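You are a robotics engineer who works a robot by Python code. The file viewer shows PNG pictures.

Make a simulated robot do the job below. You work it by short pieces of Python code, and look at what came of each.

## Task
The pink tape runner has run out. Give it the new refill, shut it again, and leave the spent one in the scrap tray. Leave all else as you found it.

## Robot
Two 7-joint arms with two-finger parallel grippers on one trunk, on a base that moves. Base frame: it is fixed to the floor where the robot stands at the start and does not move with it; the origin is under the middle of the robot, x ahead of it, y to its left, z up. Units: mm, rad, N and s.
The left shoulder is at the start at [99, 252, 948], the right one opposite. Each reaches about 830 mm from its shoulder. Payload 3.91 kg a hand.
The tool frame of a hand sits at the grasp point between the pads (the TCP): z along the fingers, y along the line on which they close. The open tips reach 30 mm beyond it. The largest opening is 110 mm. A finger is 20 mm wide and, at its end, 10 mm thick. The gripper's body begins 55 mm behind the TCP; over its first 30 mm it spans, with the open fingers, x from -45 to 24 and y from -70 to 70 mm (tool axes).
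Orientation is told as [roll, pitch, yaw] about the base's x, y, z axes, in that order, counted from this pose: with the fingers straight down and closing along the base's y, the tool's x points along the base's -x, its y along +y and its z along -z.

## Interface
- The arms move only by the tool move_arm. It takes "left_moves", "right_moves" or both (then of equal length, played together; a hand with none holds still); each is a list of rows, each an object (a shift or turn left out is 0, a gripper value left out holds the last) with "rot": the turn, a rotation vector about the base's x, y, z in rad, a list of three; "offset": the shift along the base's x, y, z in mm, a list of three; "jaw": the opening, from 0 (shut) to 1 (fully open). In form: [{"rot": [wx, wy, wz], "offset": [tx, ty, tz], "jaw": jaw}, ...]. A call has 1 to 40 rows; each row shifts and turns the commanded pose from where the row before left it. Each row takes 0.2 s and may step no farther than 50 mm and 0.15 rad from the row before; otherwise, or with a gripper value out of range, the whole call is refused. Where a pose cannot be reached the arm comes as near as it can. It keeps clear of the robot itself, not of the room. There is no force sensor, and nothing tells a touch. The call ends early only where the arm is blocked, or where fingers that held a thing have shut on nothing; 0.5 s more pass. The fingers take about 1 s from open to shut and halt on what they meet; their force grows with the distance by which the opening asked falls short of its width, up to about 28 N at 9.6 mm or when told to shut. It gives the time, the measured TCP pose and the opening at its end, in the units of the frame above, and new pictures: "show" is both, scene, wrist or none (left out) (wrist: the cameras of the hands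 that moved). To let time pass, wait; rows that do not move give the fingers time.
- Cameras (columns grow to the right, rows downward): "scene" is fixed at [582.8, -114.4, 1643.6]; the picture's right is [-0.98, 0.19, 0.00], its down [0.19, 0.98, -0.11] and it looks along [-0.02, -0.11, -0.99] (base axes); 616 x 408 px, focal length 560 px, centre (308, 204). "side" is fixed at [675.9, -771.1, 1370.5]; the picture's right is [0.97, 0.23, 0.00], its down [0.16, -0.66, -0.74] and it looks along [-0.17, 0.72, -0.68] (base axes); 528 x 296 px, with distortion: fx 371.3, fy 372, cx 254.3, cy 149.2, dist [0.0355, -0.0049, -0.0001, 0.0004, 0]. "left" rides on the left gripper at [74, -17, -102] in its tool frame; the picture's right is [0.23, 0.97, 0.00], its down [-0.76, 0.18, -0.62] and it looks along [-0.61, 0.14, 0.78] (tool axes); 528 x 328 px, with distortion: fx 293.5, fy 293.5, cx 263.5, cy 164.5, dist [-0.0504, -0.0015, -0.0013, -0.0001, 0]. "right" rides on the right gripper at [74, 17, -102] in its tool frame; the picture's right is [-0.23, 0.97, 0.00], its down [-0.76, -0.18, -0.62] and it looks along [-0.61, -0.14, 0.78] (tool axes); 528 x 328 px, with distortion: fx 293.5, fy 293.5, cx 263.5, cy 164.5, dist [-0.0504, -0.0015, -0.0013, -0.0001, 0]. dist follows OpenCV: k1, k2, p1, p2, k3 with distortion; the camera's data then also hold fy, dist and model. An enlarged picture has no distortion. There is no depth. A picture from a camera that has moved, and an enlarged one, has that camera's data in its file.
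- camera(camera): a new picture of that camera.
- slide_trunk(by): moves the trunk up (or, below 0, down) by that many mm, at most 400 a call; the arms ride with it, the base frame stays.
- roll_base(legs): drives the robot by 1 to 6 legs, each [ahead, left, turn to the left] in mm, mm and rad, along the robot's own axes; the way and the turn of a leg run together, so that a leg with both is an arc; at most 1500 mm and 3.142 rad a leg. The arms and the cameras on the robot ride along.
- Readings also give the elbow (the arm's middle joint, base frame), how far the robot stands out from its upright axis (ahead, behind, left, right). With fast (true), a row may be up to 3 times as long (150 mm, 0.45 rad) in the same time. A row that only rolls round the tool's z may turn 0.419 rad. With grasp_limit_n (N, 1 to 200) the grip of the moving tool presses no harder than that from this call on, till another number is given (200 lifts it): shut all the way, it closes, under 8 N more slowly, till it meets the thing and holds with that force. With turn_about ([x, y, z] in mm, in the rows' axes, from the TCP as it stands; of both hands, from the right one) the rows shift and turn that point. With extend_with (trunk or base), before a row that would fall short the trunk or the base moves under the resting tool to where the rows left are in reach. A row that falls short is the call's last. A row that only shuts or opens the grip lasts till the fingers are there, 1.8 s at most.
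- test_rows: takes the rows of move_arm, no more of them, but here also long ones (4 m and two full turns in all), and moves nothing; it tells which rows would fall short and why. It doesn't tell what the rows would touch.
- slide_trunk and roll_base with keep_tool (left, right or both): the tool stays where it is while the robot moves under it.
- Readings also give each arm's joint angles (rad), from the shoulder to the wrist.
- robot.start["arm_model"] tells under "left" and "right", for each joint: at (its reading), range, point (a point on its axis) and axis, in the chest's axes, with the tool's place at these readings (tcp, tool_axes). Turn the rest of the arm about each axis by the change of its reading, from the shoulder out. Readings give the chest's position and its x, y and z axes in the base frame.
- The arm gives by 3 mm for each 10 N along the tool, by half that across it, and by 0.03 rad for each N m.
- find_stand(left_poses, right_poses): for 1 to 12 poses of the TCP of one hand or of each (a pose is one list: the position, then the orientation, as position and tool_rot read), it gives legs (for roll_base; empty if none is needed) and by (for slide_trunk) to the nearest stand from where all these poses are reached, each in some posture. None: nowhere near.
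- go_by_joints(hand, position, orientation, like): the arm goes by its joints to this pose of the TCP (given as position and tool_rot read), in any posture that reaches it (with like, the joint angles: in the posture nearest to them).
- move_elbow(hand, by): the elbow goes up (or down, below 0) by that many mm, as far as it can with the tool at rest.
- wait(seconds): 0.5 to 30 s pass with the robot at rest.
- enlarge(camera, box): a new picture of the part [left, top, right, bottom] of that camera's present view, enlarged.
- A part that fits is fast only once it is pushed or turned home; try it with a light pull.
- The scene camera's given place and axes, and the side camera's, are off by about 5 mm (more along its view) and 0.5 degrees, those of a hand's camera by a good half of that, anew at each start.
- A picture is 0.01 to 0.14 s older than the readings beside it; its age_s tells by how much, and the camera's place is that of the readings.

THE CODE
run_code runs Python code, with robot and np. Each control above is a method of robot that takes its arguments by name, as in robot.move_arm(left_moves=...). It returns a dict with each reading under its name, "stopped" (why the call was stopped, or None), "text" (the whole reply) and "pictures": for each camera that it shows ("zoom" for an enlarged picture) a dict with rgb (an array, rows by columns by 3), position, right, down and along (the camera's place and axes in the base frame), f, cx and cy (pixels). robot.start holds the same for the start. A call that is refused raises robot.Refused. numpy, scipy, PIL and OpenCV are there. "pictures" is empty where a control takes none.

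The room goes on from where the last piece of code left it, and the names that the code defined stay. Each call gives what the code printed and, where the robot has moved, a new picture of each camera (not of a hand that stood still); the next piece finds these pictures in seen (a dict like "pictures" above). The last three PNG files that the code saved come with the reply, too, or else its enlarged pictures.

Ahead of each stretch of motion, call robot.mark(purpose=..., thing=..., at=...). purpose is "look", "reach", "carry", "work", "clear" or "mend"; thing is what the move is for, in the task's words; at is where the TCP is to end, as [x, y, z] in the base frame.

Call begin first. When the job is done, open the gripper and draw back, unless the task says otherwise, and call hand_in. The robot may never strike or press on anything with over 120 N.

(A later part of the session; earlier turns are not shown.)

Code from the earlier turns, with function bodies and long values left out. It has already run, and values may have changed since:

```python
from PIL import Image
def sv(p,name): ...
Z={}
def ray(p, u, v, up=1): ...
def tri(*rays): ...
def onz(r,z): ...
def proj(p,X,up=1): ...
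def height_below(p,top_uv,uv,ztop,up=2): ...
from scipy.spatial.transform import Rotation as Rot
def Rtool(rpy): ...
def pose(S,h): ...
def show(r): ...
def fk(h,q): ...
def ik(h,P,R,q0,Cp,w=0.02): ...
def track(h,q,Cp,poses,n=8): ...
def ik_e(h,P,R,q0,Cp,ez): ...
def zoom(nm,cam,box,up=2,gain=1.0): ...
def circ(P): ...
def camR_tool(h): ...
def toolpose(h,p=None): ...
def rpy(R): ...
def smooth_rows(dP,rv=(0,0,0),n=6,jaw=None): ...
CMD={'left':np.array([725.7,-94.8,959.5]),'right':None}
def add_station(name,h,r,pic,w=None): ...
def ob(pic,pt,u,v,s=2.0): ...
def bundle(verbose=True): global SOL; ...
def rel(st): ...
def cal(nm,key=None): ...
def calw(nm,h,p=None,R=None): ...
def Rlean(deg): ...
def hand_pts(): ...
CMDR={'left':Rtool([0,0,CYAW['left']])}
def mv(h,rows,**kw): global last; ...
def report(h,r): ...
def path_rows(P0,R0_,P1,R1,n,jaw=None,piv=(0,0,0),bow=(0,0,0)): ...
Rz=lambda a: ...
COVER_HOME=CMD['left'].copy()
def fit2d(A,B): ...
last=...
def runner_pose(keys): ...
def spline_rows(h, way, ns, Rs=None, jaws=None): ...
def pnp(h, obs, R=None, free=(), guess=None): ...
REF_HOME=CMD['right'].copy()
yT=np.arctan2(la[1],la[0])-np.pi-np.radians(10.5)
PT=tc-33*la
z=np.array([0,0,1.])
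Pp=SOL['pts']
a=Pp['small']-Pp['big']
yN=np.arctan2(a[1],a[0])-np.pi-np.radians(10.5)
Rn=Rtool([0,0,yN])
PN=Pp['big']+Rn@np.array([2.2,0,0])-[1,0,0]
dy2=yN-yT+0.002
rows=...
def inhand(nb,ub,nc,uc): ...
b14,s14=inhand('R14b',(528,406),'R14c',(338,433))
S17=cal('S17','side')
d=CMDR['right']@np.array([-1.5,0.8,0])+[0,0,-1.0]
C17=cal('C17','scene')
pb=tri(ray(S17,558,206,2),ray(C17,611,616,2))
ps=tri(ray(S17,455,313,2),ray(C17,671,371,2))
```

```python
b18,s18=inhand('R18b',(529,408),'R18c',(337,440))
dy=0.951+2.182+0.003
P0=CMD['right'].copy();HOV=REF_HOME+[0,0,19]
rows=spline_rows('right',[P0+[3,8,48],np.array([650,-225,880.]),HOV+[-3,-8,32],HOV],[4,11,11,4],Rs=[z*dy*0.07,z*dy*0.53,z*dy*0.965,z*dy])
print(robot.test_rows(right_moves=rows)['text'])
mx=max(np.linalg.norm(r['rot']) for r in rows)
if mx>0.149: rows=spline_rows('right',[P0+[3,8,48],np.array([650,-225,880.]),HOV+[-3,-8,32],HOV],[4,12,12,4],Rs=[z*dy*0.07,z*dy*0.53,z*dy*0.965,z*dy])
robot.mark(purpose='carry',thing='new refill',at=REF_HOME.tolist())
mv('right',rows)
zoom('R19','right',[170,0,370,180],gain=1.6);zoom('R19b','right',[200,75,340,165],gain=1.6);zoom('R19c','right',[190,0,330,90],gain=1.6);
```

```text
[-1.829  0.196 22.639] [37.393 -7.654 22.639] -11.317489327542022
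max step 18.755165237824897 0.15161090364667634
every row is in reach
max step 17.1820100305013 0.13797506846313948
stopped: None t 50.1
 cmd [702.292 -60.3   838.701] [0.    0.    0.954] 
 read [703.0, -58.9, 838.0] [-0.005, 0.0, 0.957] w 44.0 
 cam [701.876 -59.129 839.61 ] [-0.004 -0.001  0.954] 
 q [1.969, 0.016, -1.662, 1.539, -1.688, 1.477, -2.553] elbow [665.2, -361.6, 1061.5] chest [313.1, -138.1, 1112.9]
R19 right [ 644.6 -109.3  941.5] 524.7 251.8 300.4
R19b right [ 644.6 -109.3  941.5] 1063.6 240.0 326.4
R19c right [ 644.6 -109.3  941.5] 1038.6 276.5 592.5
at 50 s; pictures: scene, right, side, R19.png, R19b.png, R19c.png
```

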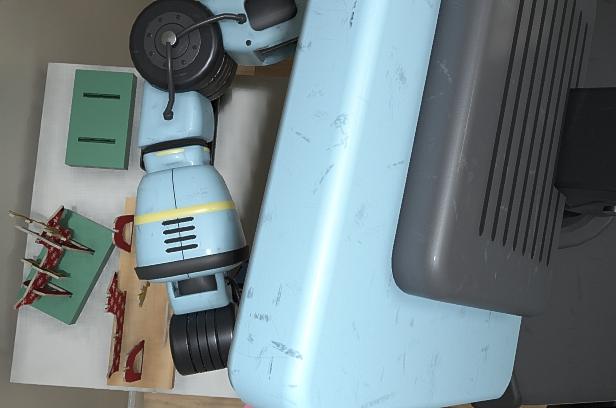

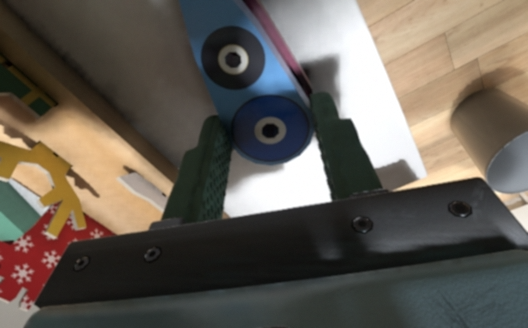

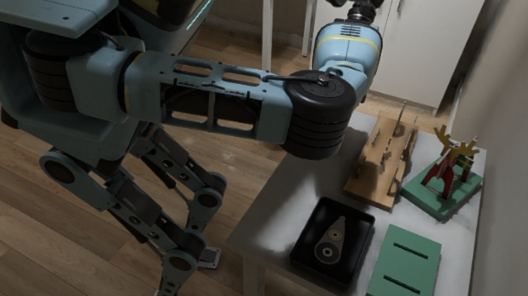

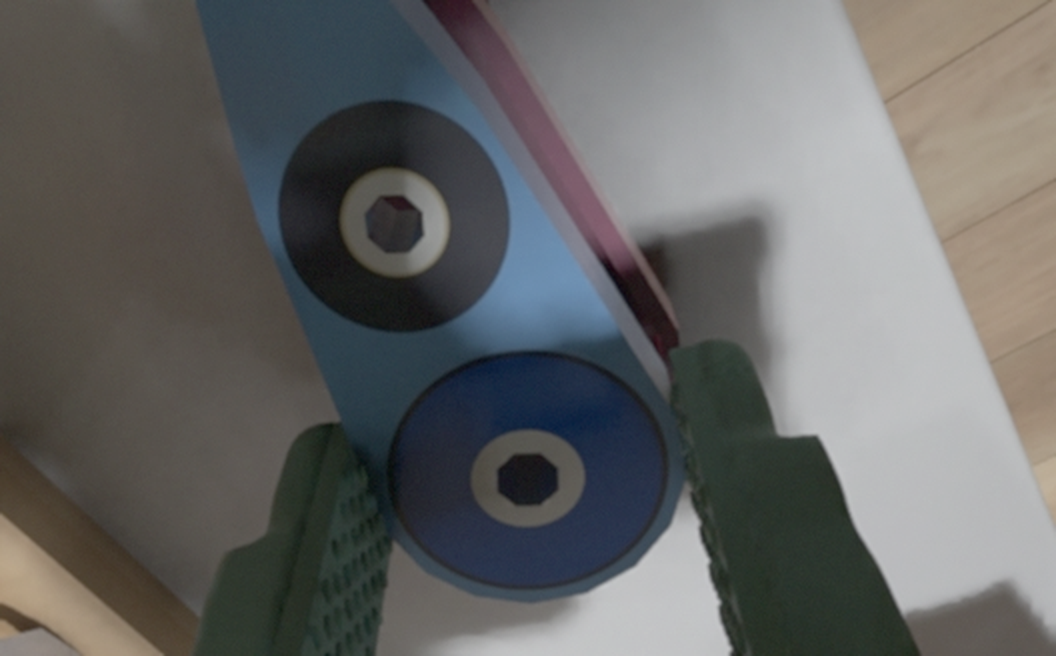

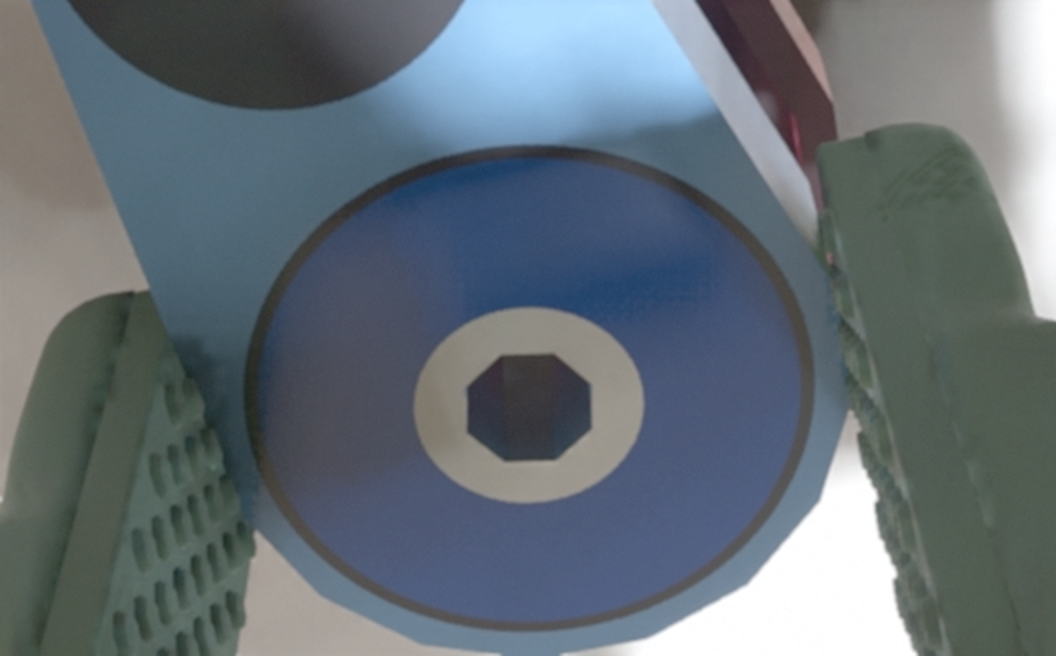

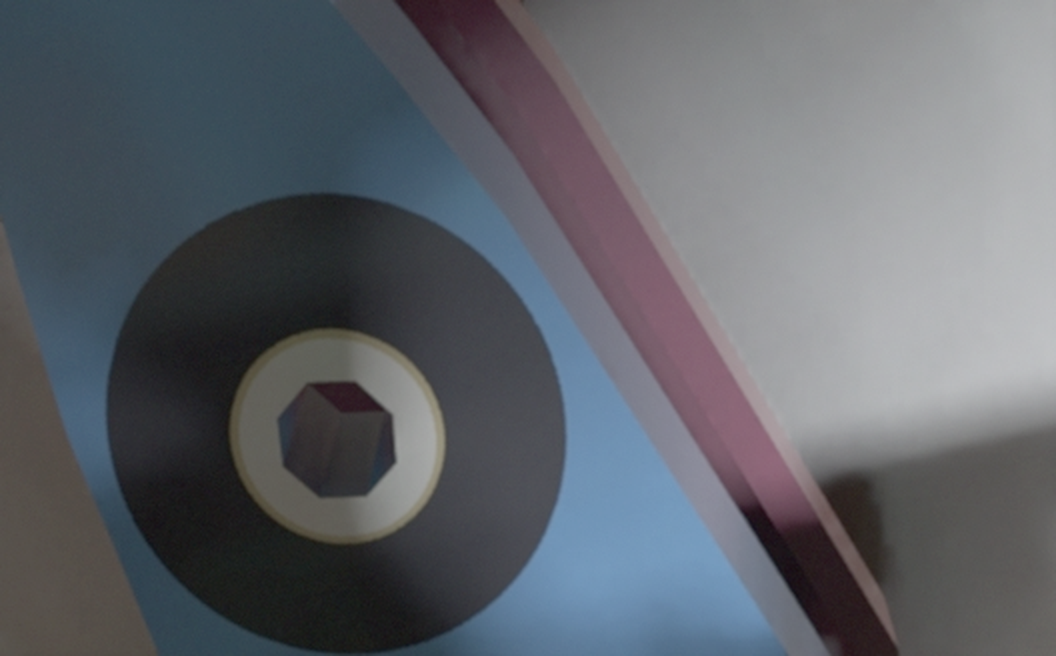

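```python
p,R=toolpose('right')
A=calw('R19b','right',np.zeros(3),R);Ac=calw('R19c','right',np.zeros(3),R)
b=R@b18;s=R@s18;a=(s-b);a[2]=0;a/=np.linalg.norm(a);Fr=np.c_[a,np.cross(a,[0,0,1]),[0,0,1]]
print('refill yaw',np.arctan2(-a[1],-a[0]),'big hole',p+b,np.array(last['right_position'])+b)
for zr in (-48.8,-49.5,-50.2):
    print(zr,[(onz(ray(cc,*uv,2),zz)-b)@Fr for cc,uv,zz in [(A,(834,103),zr),(A,(818,50),zr-10.1),(Ac,(556,86),zr),(Ac,(889,624),zr),(Ac,(496,0),zr)]])
R14=toolpose('right',Z['R14c'])[1];A4=calw('R14c','right',np.zeros(3),R14);b=R14@b14;s=R14@s14;a=(s-b);a[2]=0;a/=np.linalg.norm(a);F4=np.c_[a,np.cross(a,[0,0,1]),[0,0,1]]
print('seated ref',[(onz(ray(A4,*uv,2),b[2]-9.2)-b)@F4 for uv in [(568,126),(886,655),(476,0)]])
import cv2
a_=Z['R15']['rgb'].astype(float);b_=Z['R19']['rgb'].astype(float)
im=np.stack([a_.mean(2)/a_.mean(),b_.mean(2)/b_.mean(),b_.mean(2)/b_.mean()],-1);im=np.clip(130*im**0.6,0,255).astype(np.uint8)
Image.fromarray(im).resize((1584,984),Image.LANCZOS).save('cmp.png')
```

```text
refill yaw 1.1513494633466264 big hole [702.853 -57.563 816.971] [703.976 -57.334 815.362]
-48.8 [array([  0.363,  26.016, -26.162]), array([  0.39 ,  25.948, -36.262]), array([ 47.74 ,  18.107, -26.162]), array([  2.578,  25.976, -26.162]), array([ 53.962,  16.653, -26.162])]
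-49.5 [array([  0.03 ,  25.991, -26.862]), array([  0.077,  25.924, -36.962]), array([ 47.621,  18.046, -26.862]), array([  2.254,  25.95 , -26.862]), array([ 53.872,  16.585, -26.862])]
-50.2 [array([ -0.304,  25.966, -27.562]), array([ -0.236,  25.901, -37.662]), array([ 47.502,  17.985, -27.562]), array([  1.931,  25.925, -27.562]), array([ 53.782,  16.518, -27.562])]
seated ref [array([48.053, 18.983, -9.2  ]), array([ 8.193, 25.543, -9.2  ]), array([56.313, 16.828, -9.2  ])]
at 50 s; pictures: cmp.png
```

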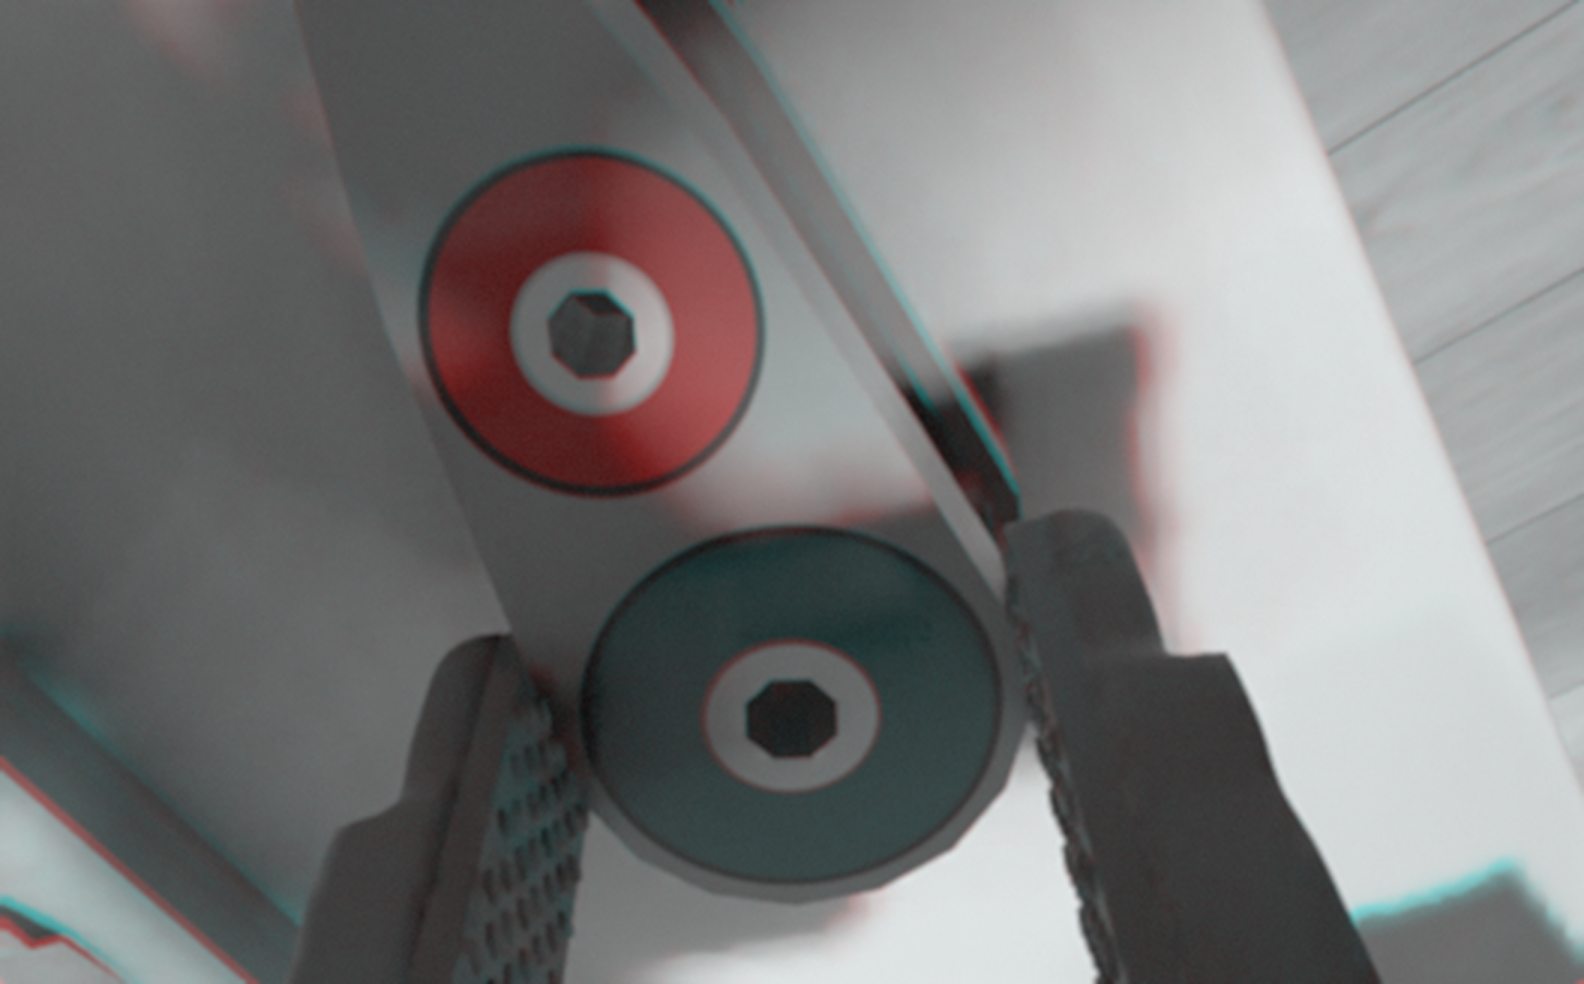

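```python
d=-0.8*Fr[:,1];P0=CMD['right'].copy();SEAT=P0+d;SEAT[2]=820.0
robot.mark(purpose='carry',thing='new refill',at=SEAT.tolist())
mv('right',spline_rows('right',[P0+d+[0,0,-3],SEAT],[2,5]))
zoom('R20','right',[170,0,370,180],gain=1.6);zoom('R20b','right',[200,75,340,165],gain=1.6);zoom('R20c','right',[190,0,330,90],gain=1.6);
```

```text
max step 4.183526501173219 0.0
stopped: None t 51.7
 cmd [703.023 -60.625 820.   ] [0.    0.    0.954] 
 read [702.9, -60.2, 820.2] [-0.005, 0.0, 0.955] w 44.0 
 cam [704.014 -60.909 820.63 ] [-0.003  0.002  0.953] 
 q [1.943, 0.016, -1.684, 1.527, -1.712, 1.452, -2.559] elbow [663.8, -363.6, 1050.0] chest [313.1, -138.1, 1112.9]
R20 right [ 646.9 -110.9  922.7] 524.7 251.8 300.4
R20b right [ 646.9 -110.9  922.7] 1063.6 240.0 326.4
R20c right [ 646.9 -110.9  922.7] 1038.6 276.5 592.5
at 52 s; pictures: scene, right, side, R20.png, R20b.png, R20c.png
```

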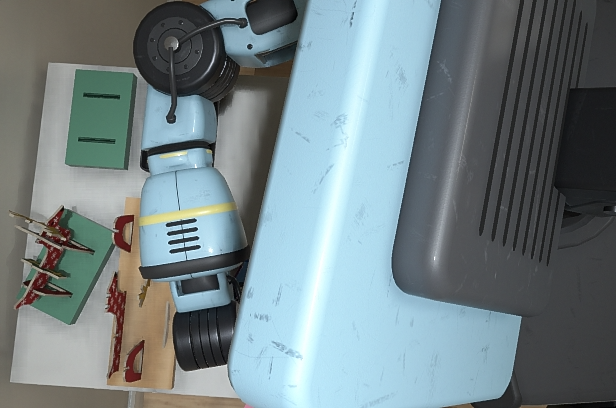

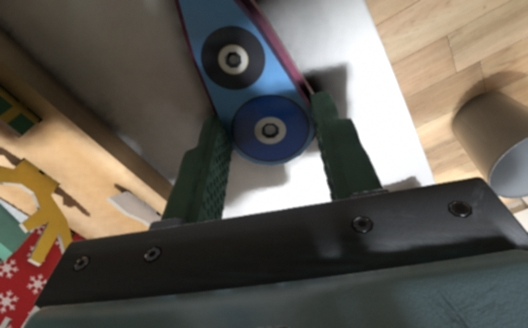

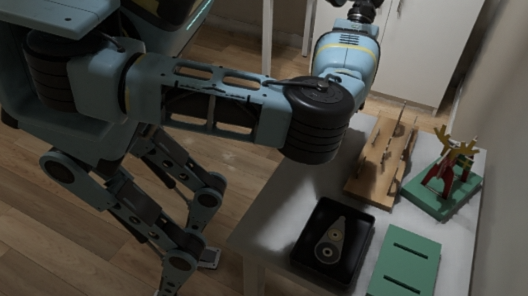

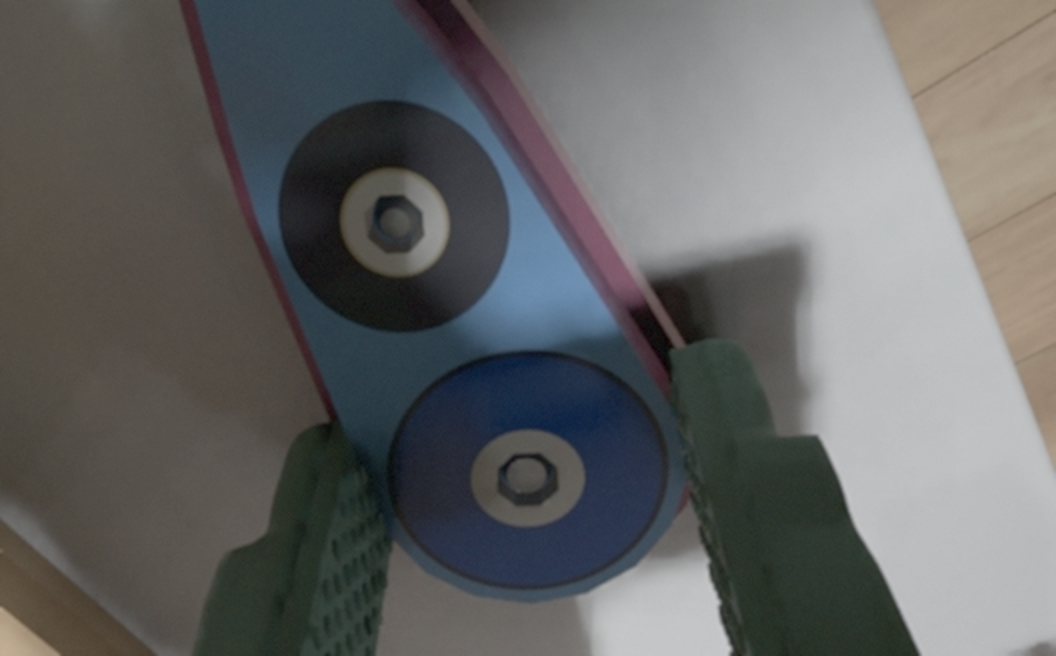

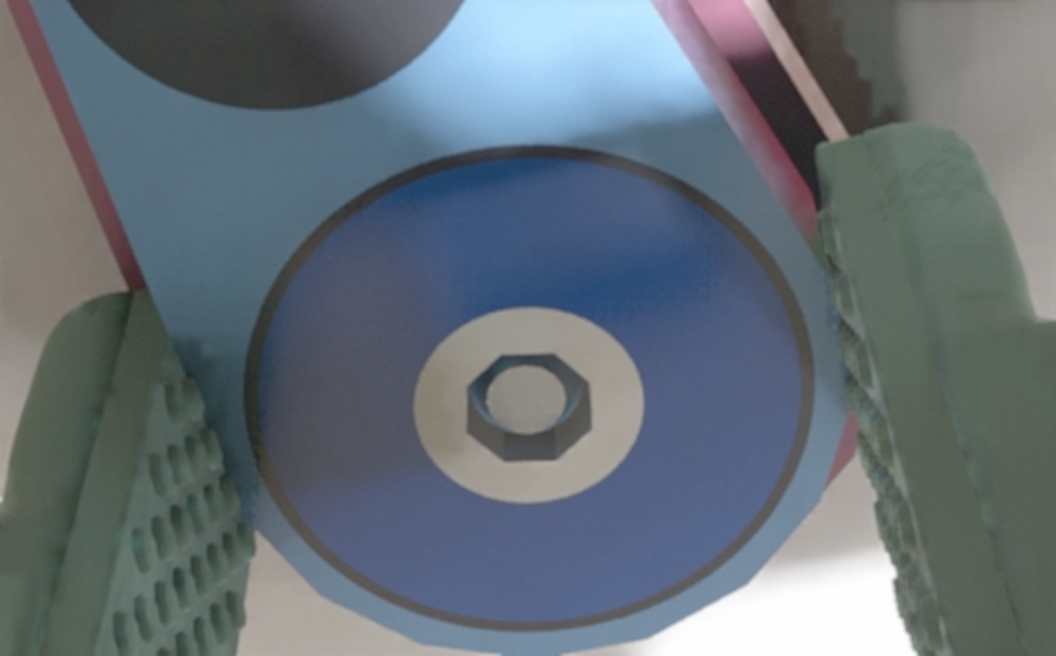

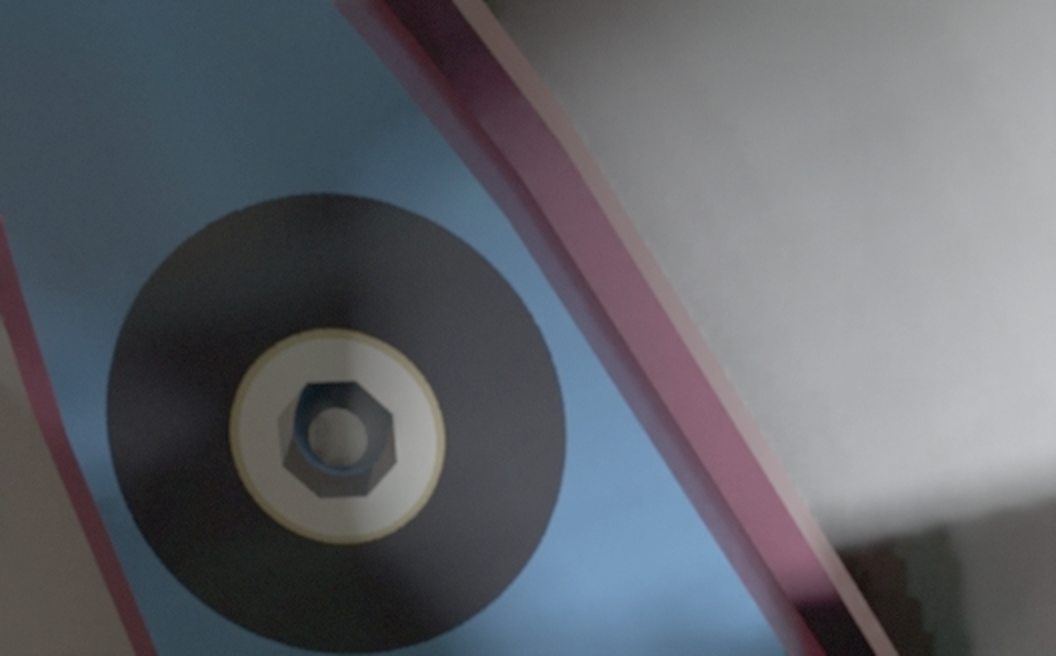

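```python
robot.mark(purpose='work',thing='new refill',at=(SEAT+[0,0,-1.3]).tolist())
mv('right',[{'offset':[0,0,-1.3]}])
WAIT=np.array([657,-165,872.]);yA=1.145;AX=-np.array([np.cos(yA),np.sin(yA),0]);TY=np.array([-np.sin(yA),np.cos(yA),0])
Rw=Rlean(19);rv=Rot.from_matrix(Rw@CMDR['right'].T).as_rotvec()
rows=[{'jaw':0.52}]+spline_rows('right',[CMD['right']+AX*4+[0,0,24],WAIT],[3,5],Rs=[rv*0.1,rv])
print(robot.test_rows(right_moves=rows)['text'])
robot.mark(purpose='clear',thing='new refill',at=WAIT.tolist())
mv('right',rows)
zoom('R21','right',[200,50,350,190],gain=1.6);zoom('C21','scene',[200,252,270,340],gain=1.5);zoom('L21','left',[170,0,370,190],gain=1.5);add_station('r21','right',last,Z['R21'])
```

```text
stopped: None t 52.0
 cmd [703.023 -60.625 818.7  ] [0.    0.    0.954] 
 read [703.0, -60.2, 820.2] [-0.003, 0.0, 0.955] w 44.0 
 cam [704.086 -60.972 820.533] [-0.003  0.002  0.953] 
 q [1.943, 0.016, -1.684, 1.527, -1.712, 1.452, -2.56] elbow [663.8, -363.6, 1050.0] chest [313.0, -138.2, 1113.0]
max step 32.781376554200556 0.09699275179150033
every row is in reach
stopped: None t 54.6
 cmd [ 657. -165.  872.] [-0.    -0.332  1.145] 
 read [656.5, -163.7, 873.0] [-0.001, -0.335, 1.14] w 57.1 
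 cam [ 657.06  -164.177  873.275] [-0.001 -0.335  1.139] 
 q [1.981, 0.524, -1.635, 2.194, -1.897, 1.246, -2.564] elbow [636.9, -528.1, 1068.6] chest [313.2, -138.0, 1113.0]
R21 right [ 598.  -250.8  945.3] 681.5 236.8 268.7
C21 scene [ 582.8 -114.4 1643.6] 2598.6 646.5 -222.5
L21 left [729.3 138.6 997.6] 497.3 252.5 284.7
at 55 s; pictures: scene, right, side, R21.png, C21.png, L21.png
```

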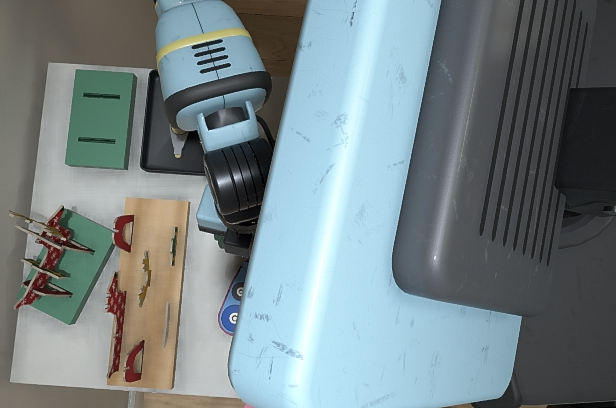

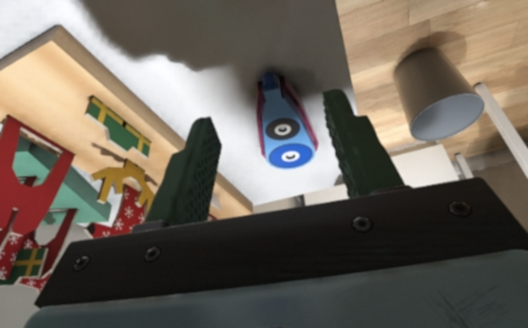

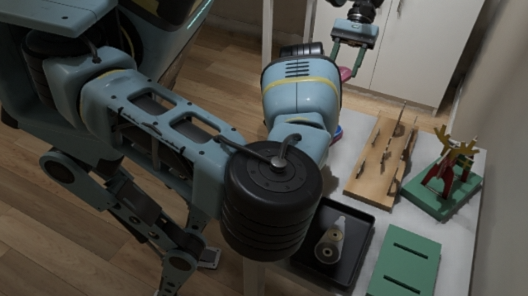

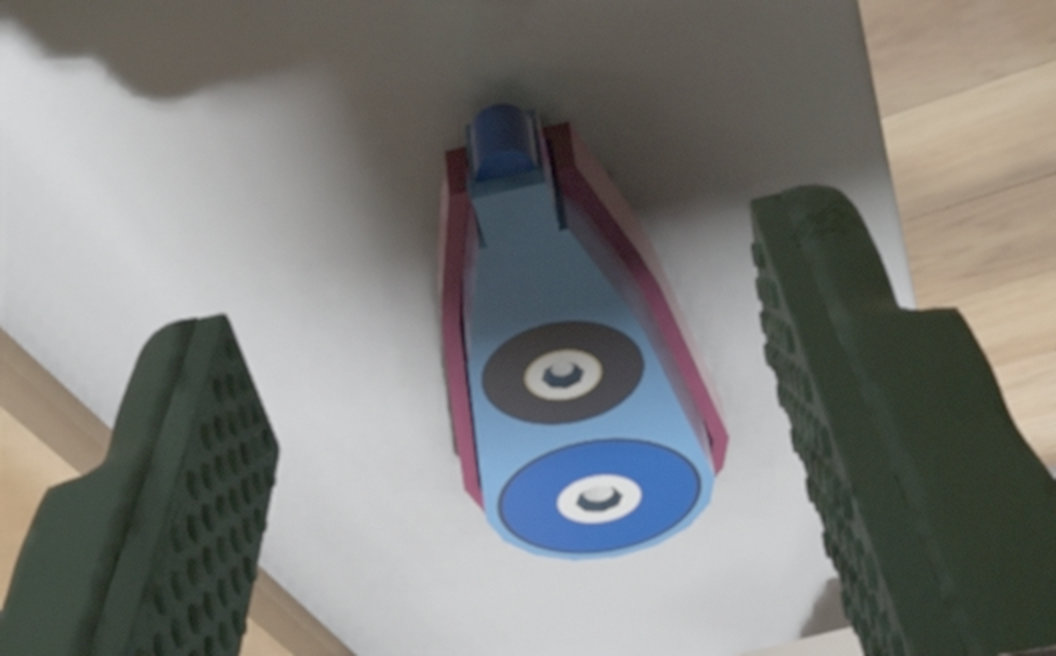

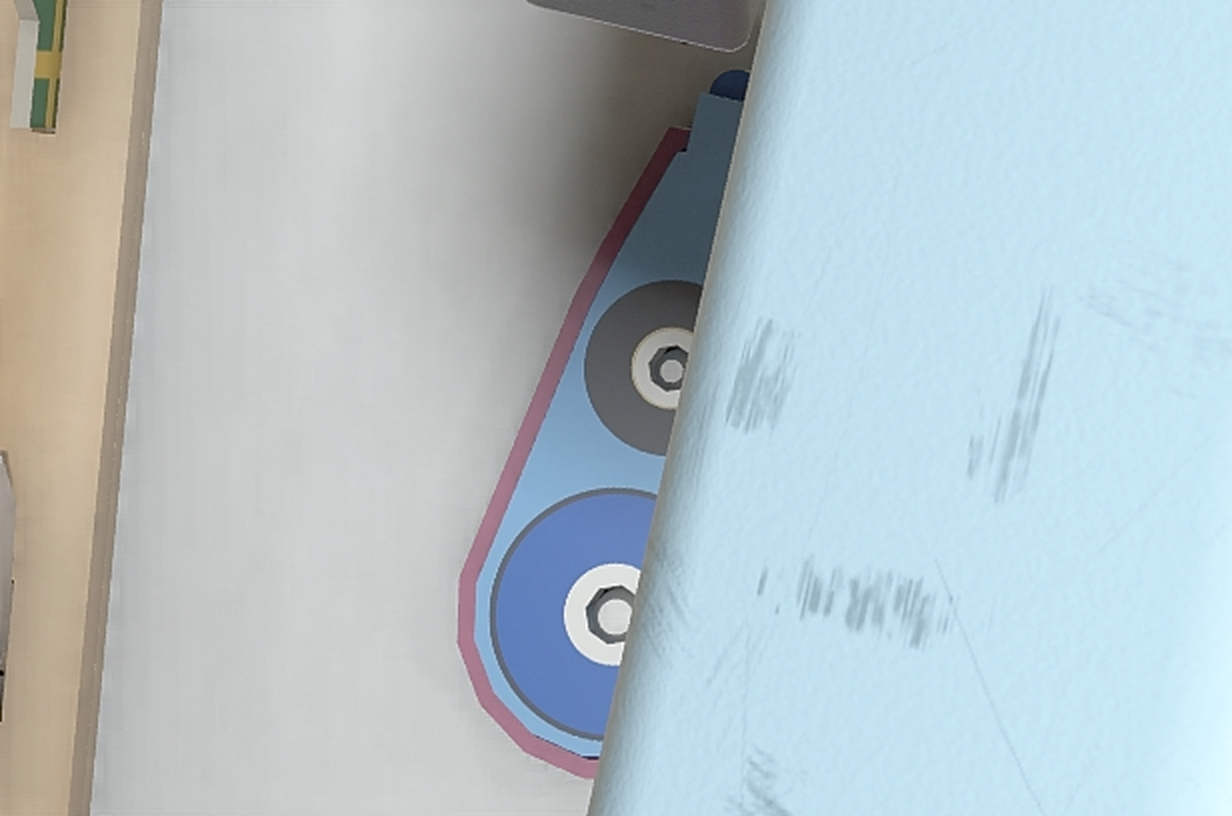

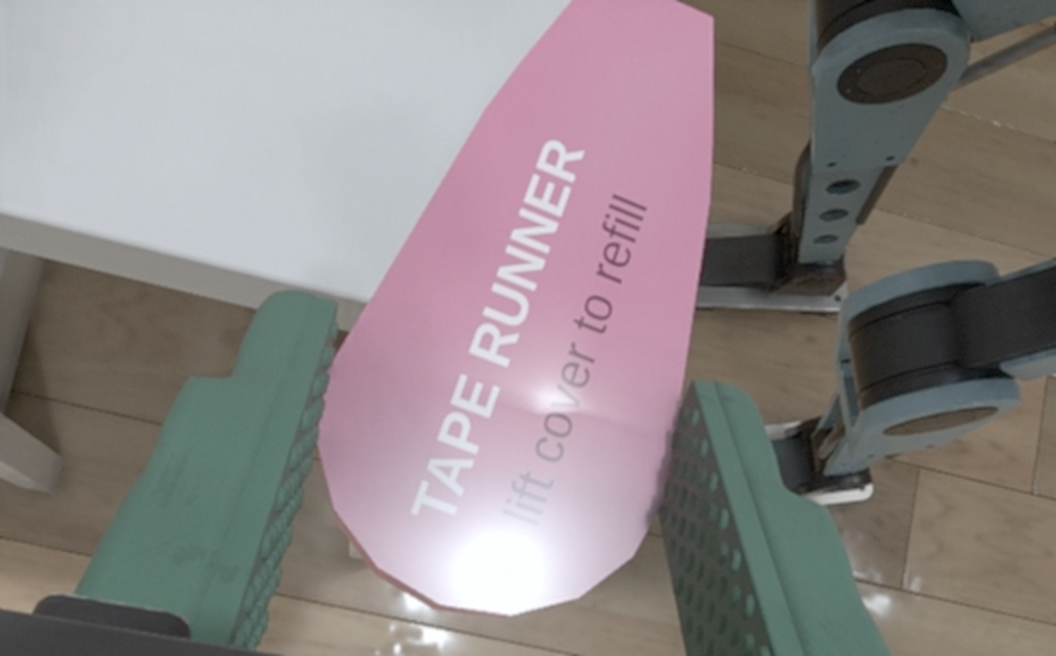

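```python
C21=cal('C21','scene')
b=onz(ray(C21,613,616,2),796.5);s=onz(ray(C21,671,371,2),796.5);b0=onz(ray(C17,611,616,2),796.5);s0_=onz(ray(C17,671,371,2),796.5)
CB=pb[0]+b-b0;yB=1.1435+np.arctan2(*(b-s)[1::-1])-np.arctan2(*(b0-s0_)[1::-1]);print(CB,yB)
CB[2]=779.4;Cold=np.array([702.7,-59.95,779.4]);dth=yB-1.159
HOME2=CB+Rz(dth)@(COVER_HOME-Cold);print(HOME2,dth)
rows=spline_rows('left',[HOME2-AX*22+[0,0,36],HOME2+[0,0,13]],[6,4],Rs=[z*dth,z*dth])
print(robot.test_rows(left_moves=rows)['text'])
robot.mark(purpose='carry',thing='cover of the pink tape runner',at=HOME2.tolist())
mv('left',rows)
zoom('R22','right',[235,65,335,135],gain=1.8);zoom('C22','scene',[200,252,270,340],gain=1.5);zoom('L22b','left',[190,85,350,190],gain=1.5);add_station('l22','left',last,Z['L22b'])
```

```text
[704.043 -58.477 796.551] 1.1513375109275217
[707.189 -44.954 819.682] -0.007662489072478351
max step 34.900577458045895 0.0018446732952262705
every row is in reach
stopped: None t 56.8
 cmd [707.189 -44.954 832.682] [-0.     0.785  1.324] 
 read [708.5, -46.3, 832.1] [0.004, 0.783, 1.323] w 52.3 
 cam [707.457 -45.071 832.677] [0.005 0.784 1.324] 
 q [1.525, 0.773, -1.251, 1.843, -1.344, 1.089, -0.979] elbow [550.6, 327.7, 972.5] chest [313.1, -138.1, 1112.9]
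R22 right [ 598.2 -250.6  945.5] 1363.0 163.0 465.4
C22 scene [ 582.8 -114.4 1643.6] 2598.6 646.5 -222.5
L22b left [729.5 -30.5 957.1] 911.7 243.5 248.5
at 57 s; pictures: scene, left, side, R22.png, C22.png, L22b.png
```

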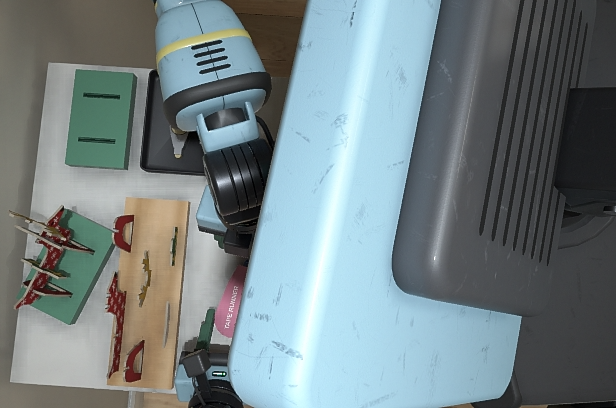

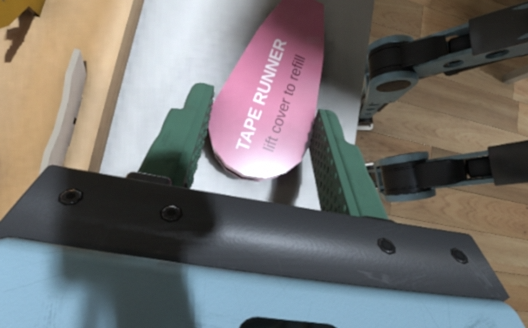

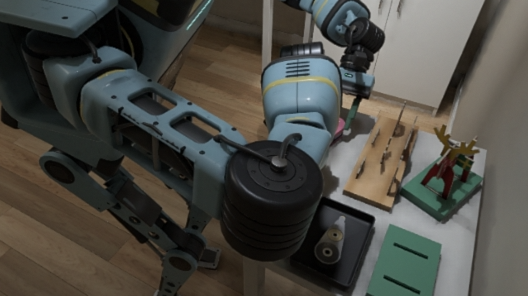

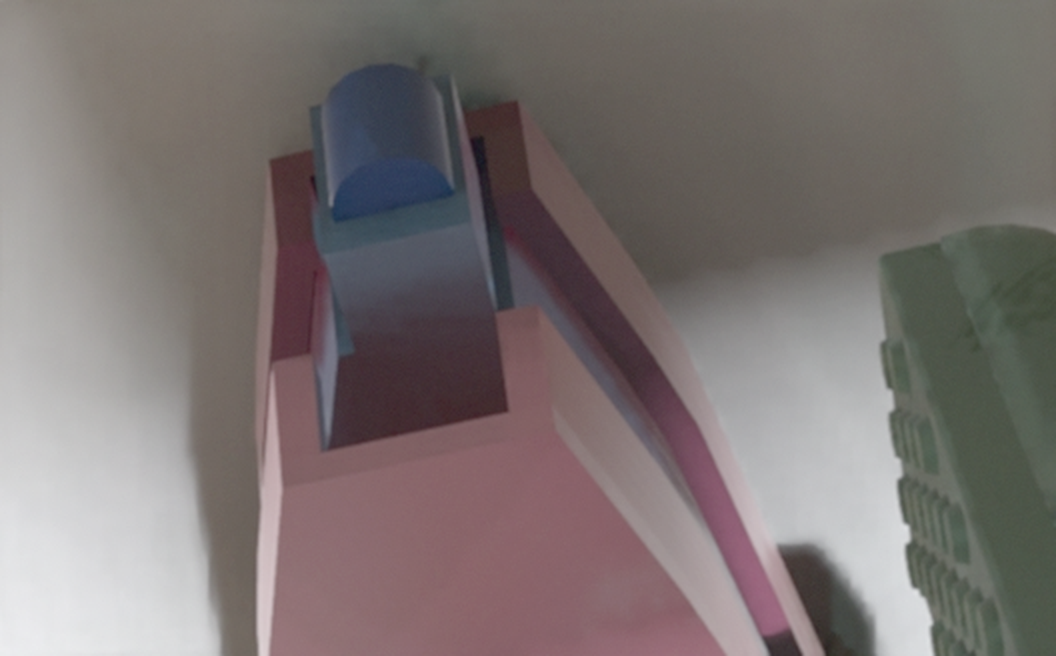

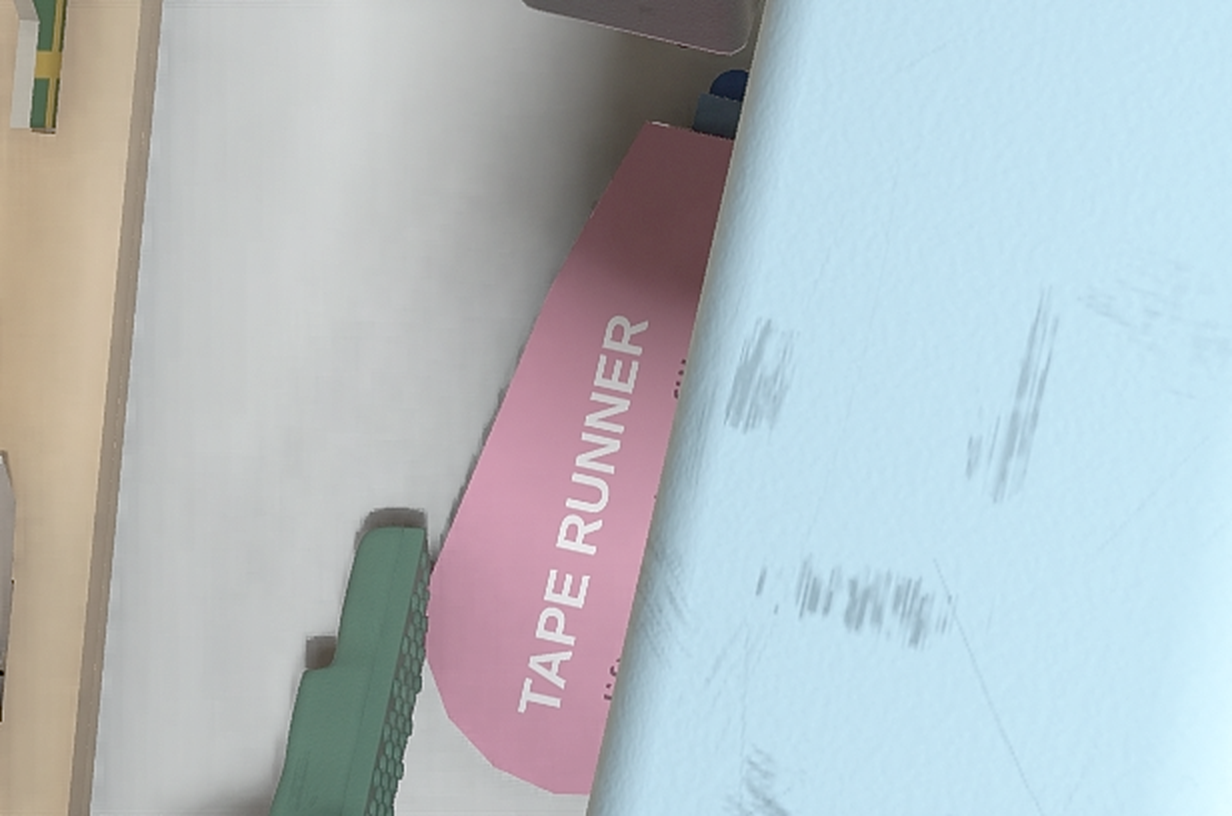

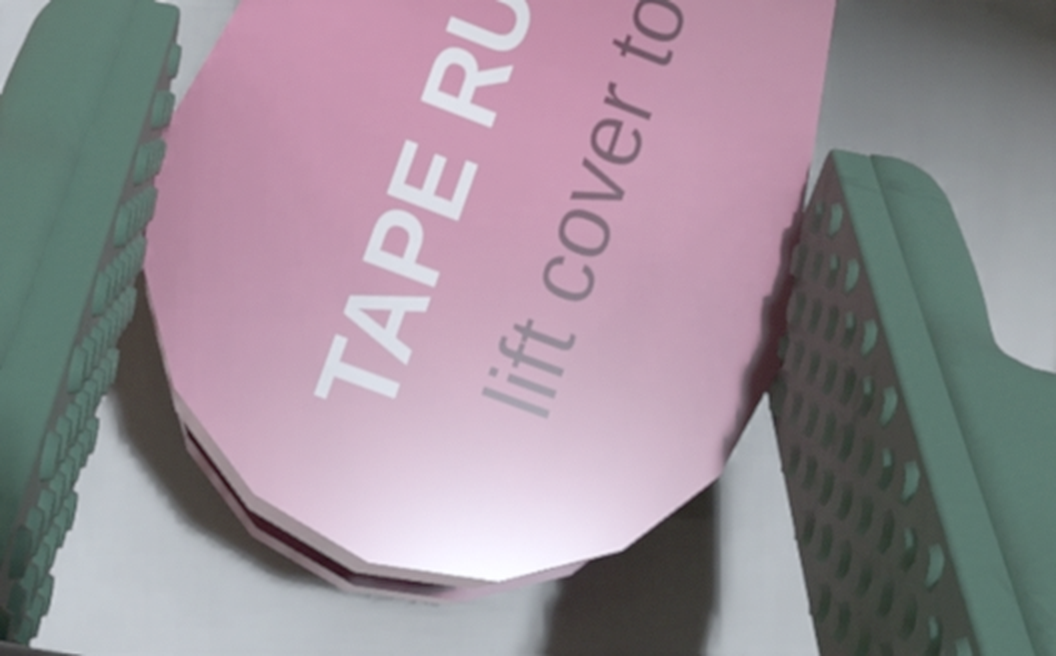

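```python
C22=cal('C22','scene');Fb=np.c_[AX,TY,z]
for nm,a,b in (('n+',(648,123),(670,127)),('v6',(448,716),(480,704)),('v5',(494,766),(524,751)),('v4',(555,793),(584,777))):
    print(nm,(onz(ray(C22,*a,2),815.2)-onz(ray(C21,*b,2),789.5))@Fb)
A=calw('R22','right')
for nm,l in (('+',[(271,159),(277,249),(273,363),(282,488)]),('-',[(518,101),(531,191),(539,307),(554,429)])):
    print(nm,[(onz(ray(A,*uv,2),zz)-CB)@Fb for uv,zz in zip(l,(779.4,789.5,802.4,815.2))])
A=calw('L22b','left')
for nm,l in (('v4',[(349,591),(354,583),(352,574),(367,563)]),('v5',[(254,541),(251,533),(245,512),(254,494)])):
    print(nm,[(onz(ray(A,*uv,2),zz)-CB)@Fb for uv,zz in zip(l,(779.4,789.5,802.4,815.2))])
```

```text
n+ [ 0.508 -0.592 25.7  ]
v6 [ 0.675 -1.243 25.7  ]
v5 [ 0.472 -1.087 25.7  ]
v4 [ 0.415 -1.213 25.7  ]
+ [array([ 76.118, -10.806,   0.   ]), array([ 76.107, -10.937,  10.1  ]), array([ 77.162, -11.774,  23.   ]), array([ 77.615, -11.769,  35.8  ])]
- [array([76.202,  9.155,  0.   ]), array([76.166,  9.054, 10.1  ]), array([76.929,  8.338, 23.   ]), array([77.752,  8.101, 35.8  ])]
v4 [array([-26.671,   1.752,   0.   ]), array([-26.508,   1.241,  10.1  ]), array([-26.793,  -0.088,  23.   ]), array([-26.568,  -0.128,  35.8  ])]
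v5 [array([-25.238,  -8.684,   0.   ]), array([-25.414,  -9.309,  10.1  ]), array([-24.937, -10.51 ,  23.   ]), array([-24.512, -10.352,  35.8  ])]
at 57 s; pictures: none, as the robot has not moved
```

```python
d=1.15*TY-0.5*AX;P0=CMD['left'].copy();HOME3=HOME2+d
rv=-0.007*(Rot.from_euler('xyz',[0,0.785,1.324]).as_matrix()@[1,0,0])
robot.mark(purpose='carry',thing='cover of the pink tape runner',at=HOME3.tolist())
mv('left',spline_rows('left',[P0+d+[0,0,-2],HOME3],[2,4],Rs=[rv,rv]))
zoom('R23','right',[235,65,335,135],gain=1.8);zoom('C23','scene',[200,252,270,340],gain=1.5);zoom('L23b','left',[190,85,350,190],gain=1.5);
```

```text
max step 3.694102112675978 0.003500000000000001
stopped: None t 58.2
 cmd [706.348 -44.024 819.682] [-0.007  0.785  1.324] 
 read [706.2, -43.8, 827.1] [-0.032, 0.8, 1.309] w 52.3 
 cam [703.861 -43.651 827.9  ] [-0.029  0.798  1.313] 
 q [1.499, 0.787, -1.246, 1.857, -1.354, 1.054, -0.998] elbow [542.2, 327.5, 971.3] chest [313.2, -139.7, 1113.1]
R23 right [ 597.5 -249.8  946.4] 1363.0 163.0 465.4
C23 scene [ 582.8 -114.4 1643.6] 2598.6 646.5 -222.5
L23b left [723.3 -26.3 952.4] 911.7 243.5 248.5
at 58 s; pictures: scene, left, side, R23.png, C23.png, L23b.png
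```

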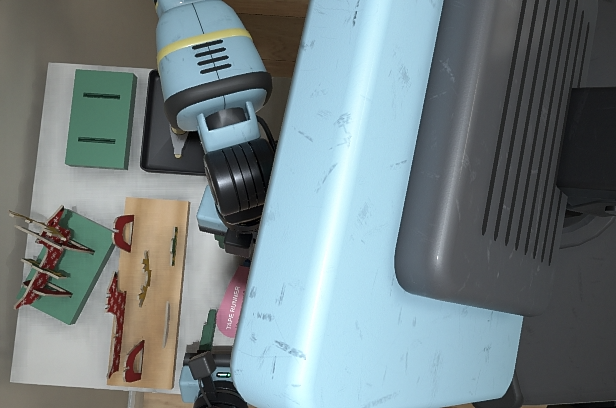

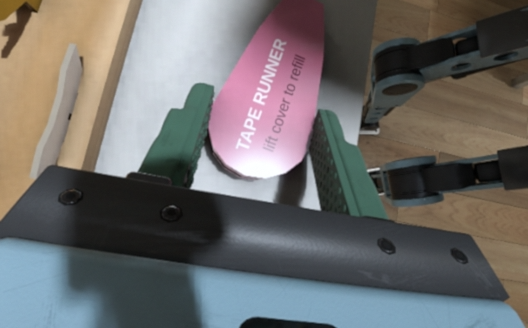

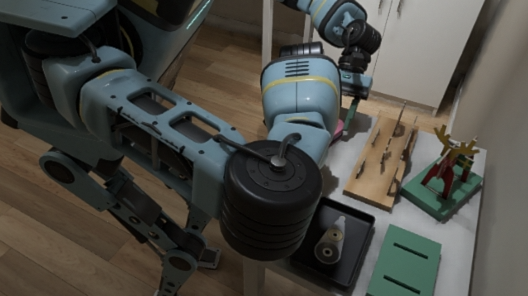

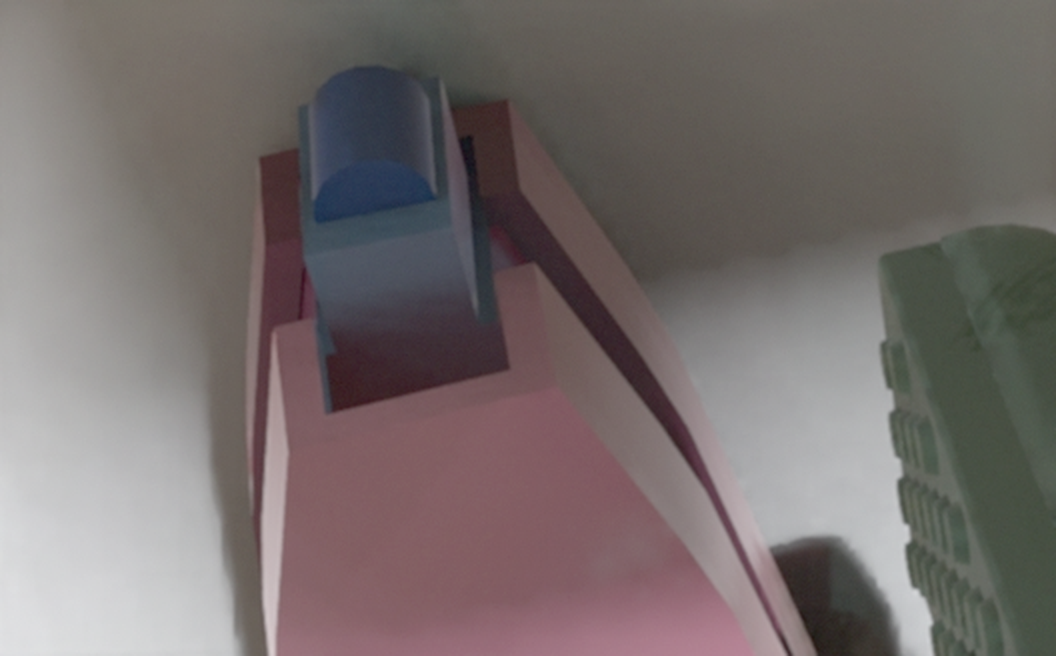

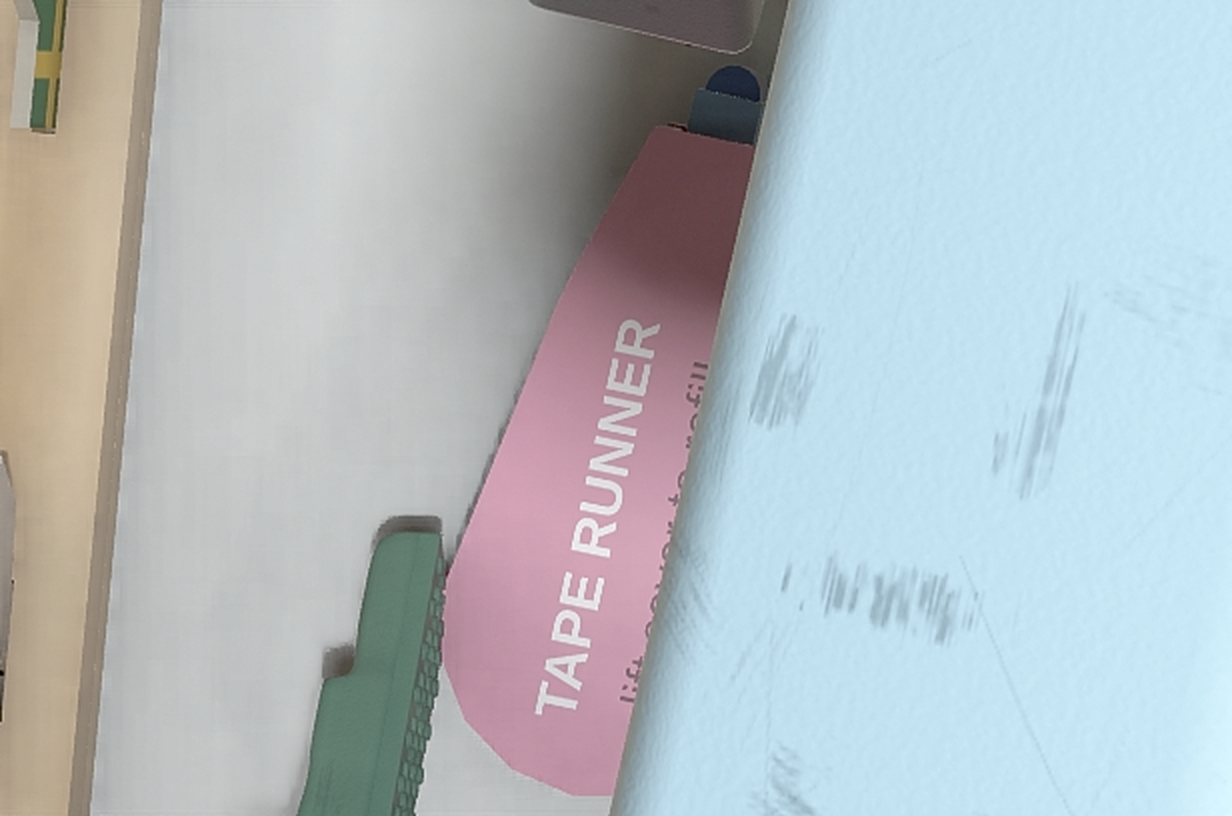

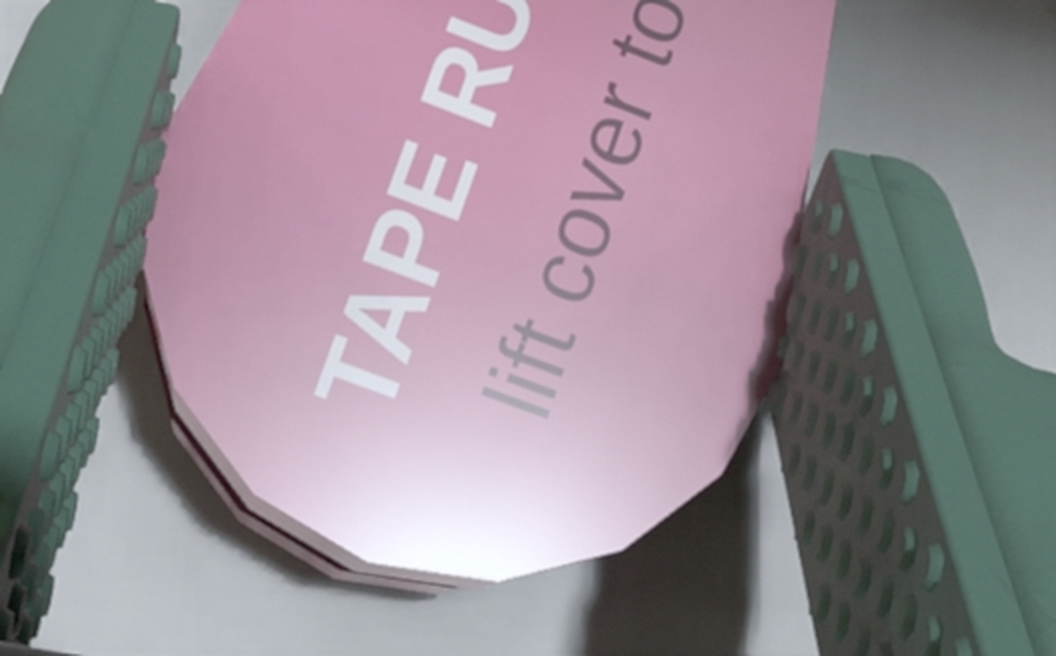

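```python
C23=cal('C23','scene')
for nm,a,b in (('n+',(656,126),(670,127)),('v6',(465,720),(480,704)),('v5',(511,769),(524,751)),('v4',(572,796),(584,777))):
    print(nm,(onz(ray(C23,*a,2),811)-onz(ray(C21,*b,2),789.5))@Fb)
robot.mark(purpose='mend',thing='cover of the pink tape runner',at=(HOME3+[0,0,10.5]).tolist())
mv('left',smooth_rows(np.array([0,0,10.5])-0.3*TY,n=3))
zoom('R24','right',[235,65,335,135],gain=1.8);zoom('C24','scene',[200,252,270,340],gain=1.5);zoom('L24b','left',[190,85,350,190],gain=1.5);
```

```text
n+ [ 0.219  0.262 21.5  ]
v6 [ 0.07   0.969 21.5  ]
v5 [-0.013  1.129 21.5  ]
v4 [-0.079  1.054 21.5  ]
stopped: None t 59.2
 cmd [706.621 -44.148 830.182] [-0.007  0.785  1.324] 
 read [705.3, -43.6, 831.2] [-0.008, 0.781, 1.325] w 52.3 
 cam [704.238 -42.39  830.911] [-0.006  0.782  1.327] 
 q [1.515, 0.787, -1.25, 1.862, -1.358, 1.075, -0.972] elbow [548.7, 331.8, 976.1] chest [314.8, -138.6, 1112.2]
R24 right [ 600.2 -250.7  946.1] 1363.0 163.0 465.4
C24 scene [ 582.8 -114.4 1643.6] 2598.6 646.5 -222.5
L24b left [725.1 -27.5 955.5] 911.7 243.5 248.5
at 59 s; pictures: scene, left, side, R24.png, C24.png, L24b.png
```

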